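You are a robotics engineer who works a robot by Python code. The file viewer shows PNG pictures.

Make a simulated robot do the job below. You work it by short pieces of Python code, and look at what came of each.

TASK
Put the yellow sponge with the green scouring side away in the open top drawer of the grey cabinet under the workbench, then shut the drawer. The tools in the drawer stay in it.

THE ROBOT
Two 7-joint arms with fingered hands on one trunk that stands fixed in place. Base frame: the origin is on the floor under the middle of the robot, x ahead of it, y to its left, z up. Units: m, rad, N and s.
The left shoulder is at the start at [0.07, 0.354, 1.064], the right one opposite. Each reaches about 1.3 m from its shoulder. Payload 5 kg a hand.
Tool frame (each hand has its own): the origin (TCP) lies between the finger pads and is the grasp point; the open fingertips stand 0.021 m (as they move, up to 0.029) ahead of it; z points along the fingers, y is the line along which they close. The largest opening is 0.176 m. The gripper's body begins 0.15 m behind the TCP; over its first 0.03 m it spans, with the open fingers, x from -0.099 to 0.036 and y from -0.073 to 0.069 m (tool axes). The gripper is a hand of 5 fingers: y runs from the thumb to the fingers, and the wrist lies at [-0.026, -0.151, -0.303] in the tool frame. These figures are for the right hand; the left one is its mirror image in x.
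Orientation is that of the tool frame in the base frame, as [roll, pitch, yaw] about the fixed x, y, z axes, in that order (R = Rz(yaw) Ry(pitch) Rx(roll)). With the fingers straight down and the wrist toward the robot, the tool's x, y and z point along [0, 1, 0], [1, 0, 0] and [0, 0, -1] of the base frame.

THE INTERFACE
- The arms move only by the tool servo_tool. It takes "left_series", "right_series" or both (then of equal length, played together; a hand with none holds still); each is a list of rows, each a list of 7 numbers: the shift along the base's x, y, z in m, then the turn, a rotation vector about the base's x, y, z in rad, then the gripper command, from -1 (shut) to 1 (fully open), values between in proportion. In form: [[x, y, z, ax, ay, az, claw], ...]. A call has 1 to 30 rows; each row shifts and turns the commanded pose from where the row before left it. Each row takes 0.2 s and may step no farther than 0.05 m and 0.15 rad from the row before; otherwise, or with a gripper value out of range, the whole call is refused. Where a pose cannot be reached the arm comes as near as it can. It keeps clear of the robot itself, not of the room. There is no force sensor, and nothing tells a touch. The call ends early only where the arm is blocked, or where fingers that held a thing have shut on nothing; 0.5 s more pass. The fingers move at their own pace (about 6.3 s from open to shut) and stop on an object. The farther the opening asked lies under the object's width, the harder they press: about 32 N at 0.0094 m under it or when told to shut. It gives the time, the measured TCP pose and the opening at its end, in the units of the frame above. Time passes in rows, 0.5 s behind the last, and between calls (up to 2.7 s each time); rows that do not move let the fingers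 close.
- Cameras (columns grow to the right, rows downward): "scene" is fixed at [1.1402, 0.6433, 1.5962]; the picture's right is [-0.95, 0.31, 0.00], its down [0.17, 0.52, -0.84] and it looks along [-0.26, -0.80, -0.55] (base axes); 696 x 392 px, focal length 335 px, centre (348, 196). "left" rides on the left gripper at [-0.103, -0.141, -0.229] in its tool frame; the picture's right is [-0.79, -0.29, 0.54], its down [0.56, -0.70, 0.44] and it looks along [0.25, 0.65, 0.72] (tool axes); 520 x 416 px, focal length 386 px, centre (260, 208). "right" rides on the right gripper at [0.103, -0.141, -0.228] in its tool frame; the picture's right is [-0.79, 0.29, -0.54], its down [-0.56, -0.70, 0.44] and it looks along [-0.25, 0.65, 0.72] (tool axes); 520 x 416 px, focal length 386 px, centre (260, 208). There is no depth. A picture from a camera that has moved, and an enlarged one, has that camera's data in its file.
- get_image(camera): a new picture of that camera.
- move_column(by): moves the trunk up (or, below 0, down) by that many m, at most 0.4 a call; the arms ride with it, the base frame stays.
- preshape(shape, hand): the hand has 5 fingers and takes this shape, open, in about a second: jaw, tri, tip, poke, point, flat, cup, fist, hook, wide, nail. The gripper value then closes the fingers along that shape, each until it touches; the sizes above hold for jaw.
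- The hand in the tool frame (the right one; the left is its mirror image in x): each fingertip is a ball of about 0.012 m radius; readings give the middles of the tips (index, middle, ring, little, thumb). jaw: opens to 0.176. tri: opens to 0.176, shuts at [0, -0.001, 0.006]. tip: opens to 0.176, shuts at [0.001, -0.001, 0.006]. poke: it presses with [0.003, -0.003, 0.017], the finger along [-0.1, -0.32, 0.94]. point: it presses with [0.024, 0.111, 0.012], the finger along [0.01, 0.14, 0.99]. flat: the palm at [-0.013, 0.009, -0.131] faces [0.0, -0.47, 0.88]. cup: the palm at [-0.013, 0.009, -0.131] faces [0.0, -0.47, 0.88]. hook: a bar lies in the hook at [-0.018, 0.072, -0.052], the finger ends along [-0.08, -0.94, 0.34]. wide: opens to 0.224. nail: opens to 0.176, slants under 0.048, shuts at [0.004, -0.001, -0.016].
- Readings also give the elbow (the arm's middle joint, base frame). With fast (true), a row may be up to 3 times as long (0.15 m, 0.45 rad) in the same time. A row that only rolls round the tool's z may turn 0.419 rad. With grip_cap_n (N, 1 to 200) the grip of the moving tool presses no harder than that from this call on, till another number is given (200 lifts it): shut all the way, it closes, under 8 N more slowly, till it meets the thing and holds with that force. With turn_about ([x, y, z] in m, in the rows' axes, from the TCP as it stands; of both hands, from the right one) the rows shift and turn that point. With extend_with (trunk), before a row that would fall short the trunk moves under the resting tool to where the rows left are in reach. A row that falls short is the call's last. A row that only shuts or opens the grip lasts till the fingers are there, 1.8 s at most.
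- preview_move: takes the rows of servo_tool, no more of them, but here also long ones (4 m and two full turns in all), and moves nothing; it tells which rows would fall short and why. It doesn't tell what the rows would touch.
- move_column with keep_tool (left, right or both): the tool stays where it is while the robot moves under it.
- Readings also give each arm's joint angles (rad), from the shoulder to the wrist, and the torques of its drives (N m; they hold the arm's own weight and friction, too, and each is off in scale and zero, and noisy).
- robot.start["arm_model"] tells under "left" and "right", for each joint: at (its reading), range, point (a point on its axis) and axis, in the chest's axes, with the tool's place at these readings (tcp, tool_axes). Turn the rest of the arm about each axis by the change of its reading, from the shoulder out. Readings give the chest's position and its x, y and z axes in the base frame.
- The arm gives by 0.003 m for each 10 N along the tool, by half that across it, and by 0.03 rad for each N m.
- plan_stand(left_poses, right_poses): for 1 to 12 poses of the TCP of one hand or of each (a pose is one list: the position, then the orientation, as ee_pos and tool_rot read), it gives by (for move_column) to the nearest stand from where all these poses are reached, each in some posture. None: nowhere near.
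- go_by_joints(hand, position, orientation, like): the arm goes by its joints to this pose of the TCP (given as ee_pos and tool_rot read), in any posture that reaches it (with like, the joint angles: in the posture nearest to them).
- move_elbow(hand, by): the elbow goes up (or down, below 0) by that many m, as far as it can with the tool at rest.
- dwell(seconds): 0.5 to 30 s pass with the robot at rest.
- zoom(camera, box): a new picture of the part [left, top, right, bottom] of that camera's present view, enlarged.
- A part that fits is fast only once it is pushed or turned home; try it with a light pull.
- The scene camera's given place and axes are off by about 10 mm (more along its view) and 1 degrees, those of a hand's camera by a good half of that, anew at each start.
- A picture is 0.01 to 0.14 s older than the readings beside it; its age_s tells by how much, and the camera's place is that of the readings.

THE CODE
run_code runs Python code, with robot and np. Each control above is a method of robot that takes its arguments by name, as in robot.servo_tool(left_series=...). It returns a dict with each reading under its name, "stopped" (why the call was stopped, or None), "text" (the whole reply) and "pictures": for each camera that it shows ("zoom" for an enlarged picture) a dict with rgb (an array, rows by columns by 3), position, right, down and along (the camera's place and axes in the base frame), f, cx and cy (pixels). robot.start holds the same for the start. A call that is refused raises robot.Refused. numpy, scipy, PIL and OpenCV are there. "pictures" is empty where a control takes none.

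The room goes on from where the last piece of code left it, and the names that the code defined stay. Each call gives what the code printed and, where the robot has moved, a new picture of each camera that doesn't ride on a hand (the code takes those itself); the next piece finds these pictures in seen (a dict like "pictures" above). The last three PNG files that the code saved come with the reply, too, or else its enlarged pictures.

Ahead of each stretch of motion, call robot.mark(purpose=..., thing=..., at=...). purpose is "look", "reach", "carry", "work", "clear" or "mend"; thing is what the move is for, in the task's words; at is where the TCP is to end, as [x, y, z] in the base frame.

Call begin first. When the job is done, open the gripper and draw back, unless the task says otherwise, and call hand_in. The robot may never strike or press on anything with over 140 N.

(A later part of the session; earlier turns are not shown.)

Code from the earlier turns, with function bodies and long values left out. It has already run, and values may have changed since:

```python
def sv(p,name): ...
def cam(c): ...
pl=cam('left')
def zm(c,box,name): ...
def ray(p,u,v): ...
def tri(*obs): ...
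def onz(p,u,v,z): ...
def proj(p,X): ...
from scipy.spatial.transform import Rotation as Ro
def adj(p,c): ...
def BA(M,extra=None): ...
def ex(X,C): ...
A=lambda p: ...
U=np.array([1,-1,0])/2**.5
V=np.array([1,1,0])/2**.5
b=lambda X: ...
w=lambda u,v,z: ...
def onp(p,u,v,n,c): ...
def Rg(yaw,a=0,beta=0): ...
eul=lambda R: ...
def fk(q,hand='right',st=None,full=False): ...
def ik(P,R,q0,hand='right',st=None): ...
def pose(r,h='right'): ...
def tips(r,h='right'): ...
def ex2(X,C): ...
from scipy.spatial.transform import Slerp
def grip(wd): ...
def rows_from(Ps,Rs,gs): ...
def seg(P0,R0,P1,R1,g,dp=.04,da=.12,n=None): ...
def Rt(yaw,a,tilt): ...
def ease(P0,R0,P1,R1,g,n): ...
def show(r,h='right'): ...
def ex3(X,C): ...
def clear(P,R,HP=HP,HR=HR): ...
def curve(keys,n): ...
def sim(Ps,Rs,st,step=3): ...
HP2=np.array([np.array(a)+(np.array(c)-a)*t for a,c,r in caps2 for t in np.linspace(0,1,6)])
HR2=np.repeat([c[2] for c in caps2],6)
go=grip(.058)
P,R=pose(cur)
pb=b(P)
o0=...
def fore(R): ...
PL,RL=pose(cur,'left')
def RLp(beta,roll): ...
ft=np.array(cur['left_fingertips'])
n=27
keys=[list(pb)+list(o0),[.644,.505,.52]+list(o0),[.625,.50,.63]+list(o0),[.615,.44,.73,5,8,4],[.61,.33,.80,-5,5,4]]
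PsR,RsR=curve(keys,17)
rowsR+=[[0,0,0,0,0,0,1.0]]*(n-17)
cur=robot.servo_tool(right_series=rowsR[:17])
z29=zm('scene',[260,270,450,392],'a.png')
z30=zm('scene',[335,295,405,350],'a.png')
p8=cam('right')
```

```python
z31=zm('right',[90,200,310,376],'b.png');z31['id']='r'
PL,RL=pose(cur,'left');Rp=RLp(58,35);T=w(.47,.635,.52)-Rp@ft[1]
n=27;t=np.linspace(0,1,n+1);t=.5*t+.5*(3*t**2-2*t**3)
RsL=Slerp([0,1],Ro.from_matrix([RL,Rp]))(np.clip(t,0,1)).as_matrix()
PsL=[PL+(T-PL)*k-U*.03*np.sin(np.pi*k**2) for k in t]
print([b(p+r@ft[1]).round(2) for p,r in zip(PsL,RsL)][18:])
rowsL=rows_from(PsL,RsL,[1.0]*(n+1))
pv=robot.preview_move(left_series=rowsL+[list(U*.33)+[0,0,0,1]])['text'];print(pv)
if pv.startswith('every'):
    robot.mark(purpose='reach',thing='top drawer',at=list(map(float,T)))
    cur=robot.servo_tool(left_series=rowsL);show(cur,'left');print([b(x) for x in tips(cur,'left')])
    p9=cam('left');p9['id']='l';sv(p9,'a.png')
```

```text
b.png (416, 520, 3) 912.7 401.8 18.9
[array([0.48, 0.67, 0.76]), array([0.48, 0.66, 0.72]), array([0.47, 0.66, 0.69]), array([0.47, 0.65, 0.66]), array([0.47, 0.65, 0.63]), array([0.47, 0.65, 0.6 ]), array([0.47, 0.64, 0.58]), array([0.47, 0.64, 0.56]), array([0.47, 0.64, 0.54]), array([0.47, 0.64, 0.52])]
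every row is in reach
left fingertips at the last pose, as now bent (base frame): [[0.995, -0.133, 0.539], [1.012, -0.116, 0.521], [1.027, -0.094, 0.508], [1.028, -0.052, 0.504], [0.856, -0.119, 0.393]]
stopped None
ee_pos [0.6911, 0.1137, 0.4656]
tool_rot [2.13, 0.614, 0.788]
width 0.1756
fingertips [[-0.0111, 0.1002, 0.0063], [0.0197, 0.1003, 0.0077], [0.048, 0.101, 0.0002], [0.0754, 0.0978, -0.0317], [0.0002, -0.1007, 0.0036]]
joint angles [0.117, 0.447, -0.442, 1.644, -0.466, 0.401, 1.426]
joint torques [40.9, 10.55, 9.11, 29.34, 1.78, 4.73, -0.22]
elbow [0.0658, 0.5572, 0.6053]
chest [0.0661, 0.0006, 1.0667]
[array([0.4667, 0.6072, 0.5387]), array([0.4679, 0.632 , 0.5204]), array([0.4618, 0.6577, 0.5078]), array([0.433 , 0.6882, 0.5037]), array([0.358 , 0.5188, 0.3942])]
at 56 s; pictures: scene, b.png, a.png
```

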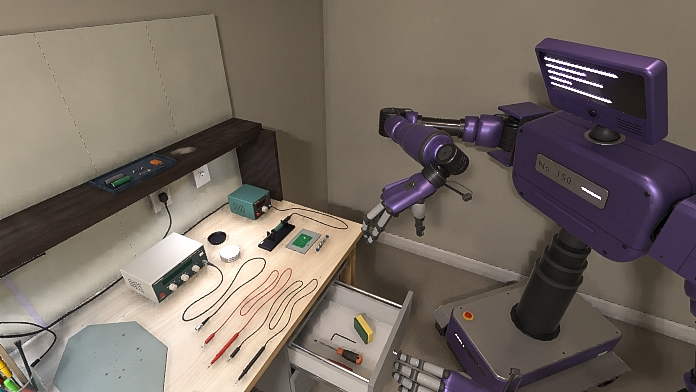

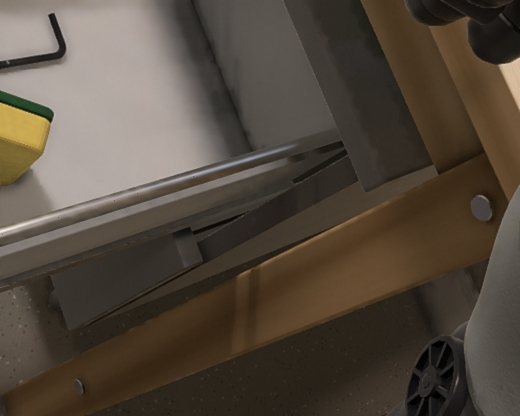

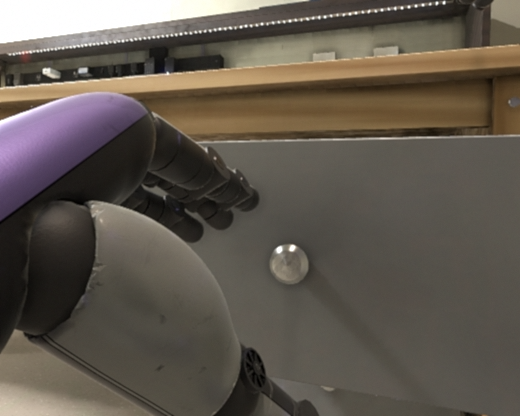

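```python
print('lower front',[b(onp(A(z31),*uv,V,.372)) for uv in [(183,266),(201,259)]],'top',b(onp(A(z31),366,192,V,.36)))
st=np.array([.008]*4+[.011,.014]+[.017]*12+[.015,.012,.009,.006]);print(st.sum())
robot.mark(purpose='work',thing='top drawer',at=list(map(float,T+U*.325)))
cur=robot.servo_tool(left_series=[list(U*d)+[0,0,0,1.0] for d in st]);show(cur,'left');print([b(x) for x in tips(cur,'left')])
p9=cam('left');p9['id']='l';sv(p9,'a.png')
z32=zm('right',[90,200,310,376],'b.png');z32['id']='r'
z33=zm('scene',[270,320,400,392],'c.png');z33['id']='s'
```

```text
lower front [array([0.7703, 0.372 , 0.4209]), array([0.7856, 0.372 , 0.4213])] top [0.784  0.36   0.6102]
0.30300000000000005
stopped None
ee_pos [0.9081, -0.0989, 0.4648]
tool_rot [2.129, 0.616, 0.789]
width 0.1758
fingertips [[-0.0111, 0.1002, 0.0063], [0.0192, 0.1007, 0.0071], [0.048, 0.101, 0.0002], [0.0754, 0.0978, -0.0317], [0.0002, -0.1007, 0.0036]]
joint angles [0.592, 0.045, -0.564, 1.045, -0.513, 0.393, 1.351]
joint torques [75.83, -13.92, 6.95, 28.42, 1.45, 5.27, -0.12]
elbow [0.2908, 0.3558, 0.6172]
chest [0.0662, 0.0006, 1.0668]
[array([0.7703, 0.6105, 0.5379]), array([0.7712, 0.6353, 0.5204]), array([0.7654, 0.661 , 0.5069]), array([0.7365, 0.6915, 0.5026]), array([0.662 , 0.5217, 0.3934])]
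b.png (416, 520, 3) 912.7 401.8 18.9
c.png (392, 696, 3) 1793.7 417.6 -657.4
at 62 s; pictures: scene, a.png, b.png, c.png
```

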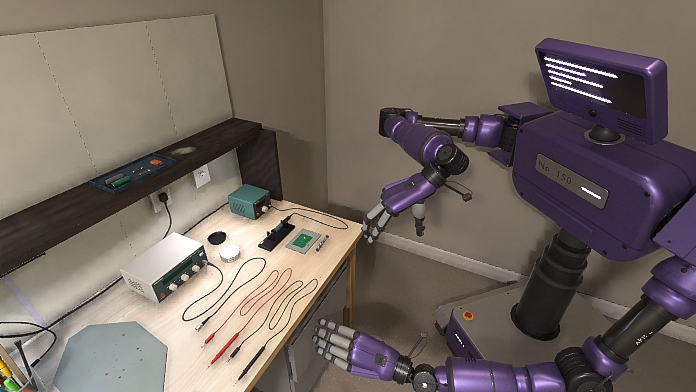

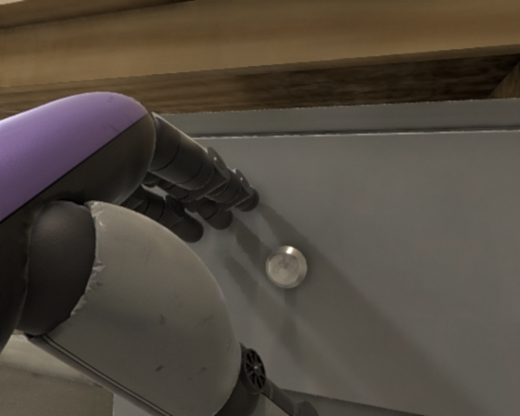

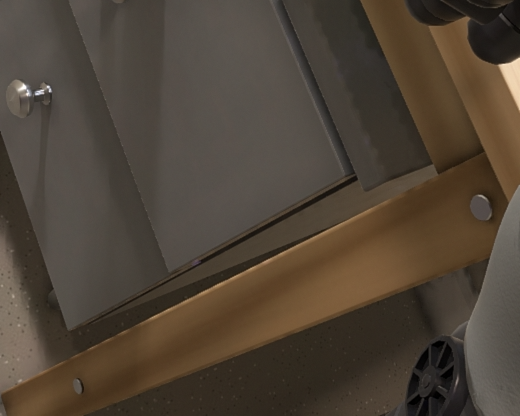

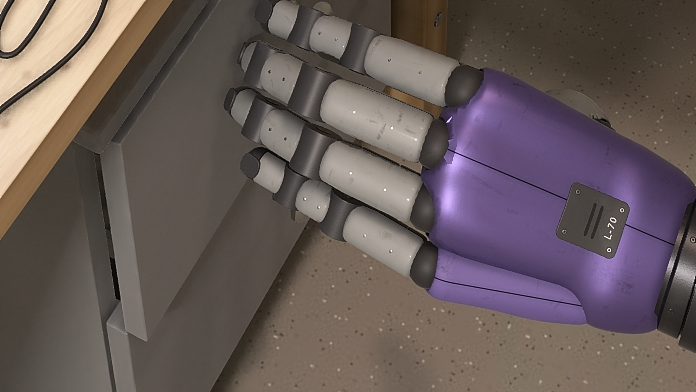

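```python
print([b(onp(A(z33),*uv,V,.768)) for uv in [(146,340),(128,332),(121,148),(104,141)]])
cur=robot.servo_tool(left_series=[list(U*d)+[0,0,0,1.0] for d in (.005,.005,.004,.003,.0015)]);show(cur,'left');print([b(x) for x in tips(cur,'left')])
z32=zm('right',[90,200,310,376],'b.png');z32['id']='r'
z33=zm('scene',[270,320,400,392],'c.png');z33['id']='s'
```

```text
[array([0.7894, 0.768 , 0.3721]), array([0.8041, 0.768 , 0.3696]), array([0.7871, 0.768 , 0.5926]), array([0.7996, 0.768 , 0.5909])]
stopped None
ee_pos [0.9196, -0.1121, 0.4648]
tool_rot [2.125, 0.614, 0.787]
width 0.1758
fingertips [[-0.0111, 0.1002, 0.0063], [0.0188, 0.1005, 0.0066], [0.048, 0.101, 0.0002], [0.0754, 0.0978, -0.0317], [0.0002, -0.1007, 0.0036]]
joint angles [0.62, 0.014, -0.553, 0.988, -0.51, 0.408, 1.33]
joint torques [75.89, -15.34, 6.71, 29.95, 1.59, 4.92, -0.21]
elbow [0.3033, 0.3415, 0.6173]
chest [0.0662, 0.0006, 1.0668]
[array([0.7875, 0.6092, 0.5381]), array([0.7879, 0.6337, 0.521 ]), array([0.7827, 0.6597, 0.5073]), array([0.7538, 0.6902, 0.503 ]), array([0.6797, 0.5206, 0.3931])]
b.png (416, 520, 3) 912.7 401.8 18.9
c.png (392, 696, 3) 1793.7 417.6 -657.4
at 66 s; pictures: scene, b.png, c.png
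```

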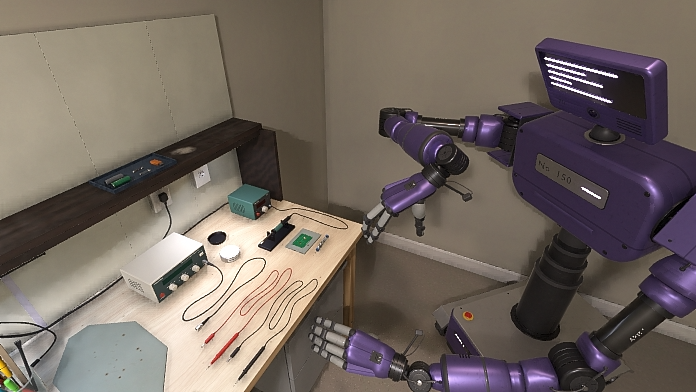

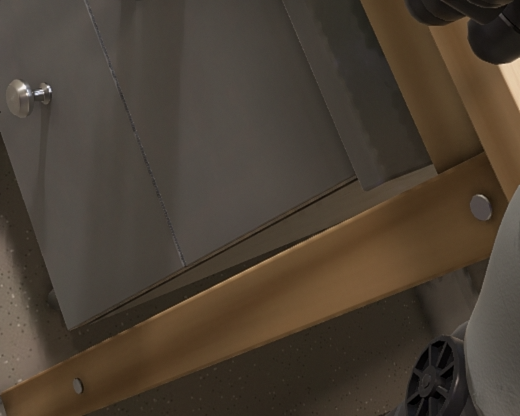

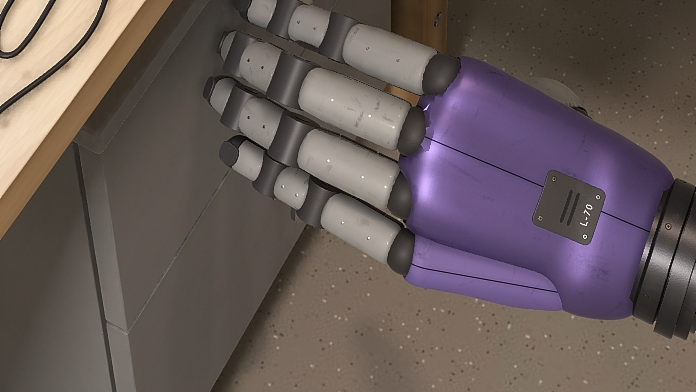

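```python
PL,RL=pose(cur,'left');E=PL+w(-.17,0,.05)
robot.mark(purpose='clear',thing='top drawer',at=list(map(float,E)))
cur=robot.servo_tool(left_series=ease(PL,RL,E,RL,1.0,6));show(cur,'left')
p9=cam('left');sv(p9,'a.png')
z32=zm('right',[90,200,310,376],'b.png')
z33=zm('scene',[270,320,400,392],'c.png')
```

```text
stopped None
ee_pos [0.8008, 0.0065, 0.5156]
tool_rot [2.125, 0.612, 0.784]
width 0.1758
fingertips [[-0.0111, 0.1002, 0.0063], [0.0184, 0.1004, 0.0068], [0.048, 0.101, 0.0002], [0.0754, 0.0978, -0.0317], [0.0002, -0.1007, 0.0036]]
joint angles [0.38, 0.339, -0.6, 1.538, -0.501, 0.239, 1.489]
joint torques [57.32, -0.48, 10.43, 26.37, 0.99, 4.3, -0.1]
elbow [0.1861, 0.5027, 0.602]
chest [0.0662, 0.0006, 1.0666]
b.png (416, 520, 3) 912.7 401.8 18.9
c.png (392, 696, 3) 1793.7 417.6 -657.4
at 69 s; pictures: scene, a.png, b.png, c.png
```

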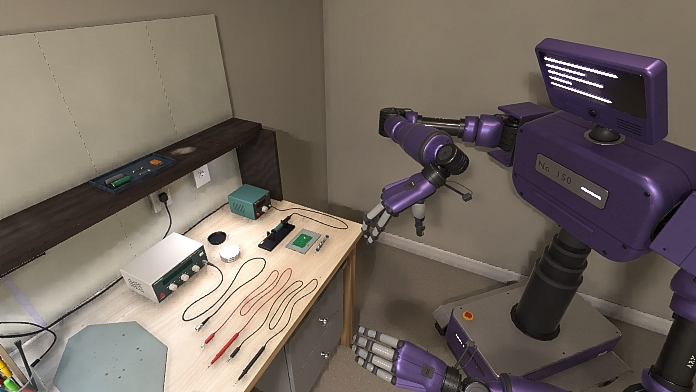

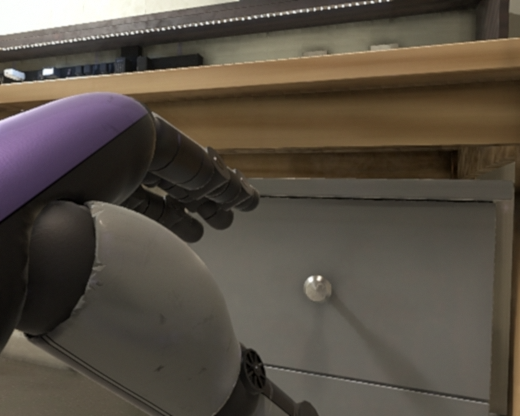

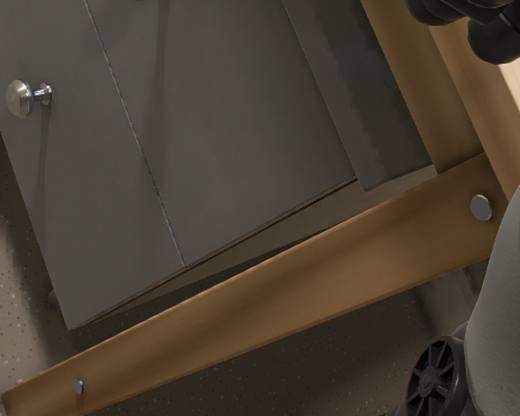

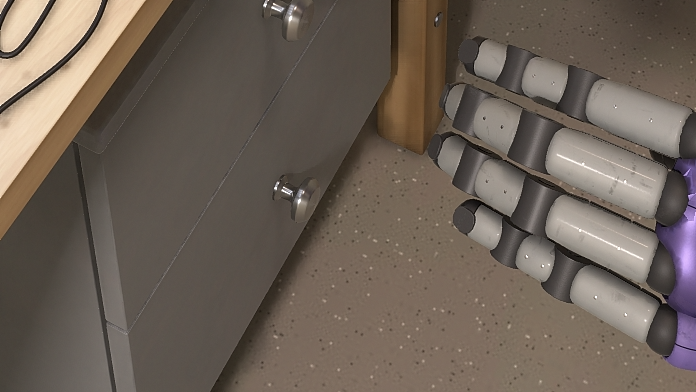

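Request:
hand_in()

```text
Handed in.
```

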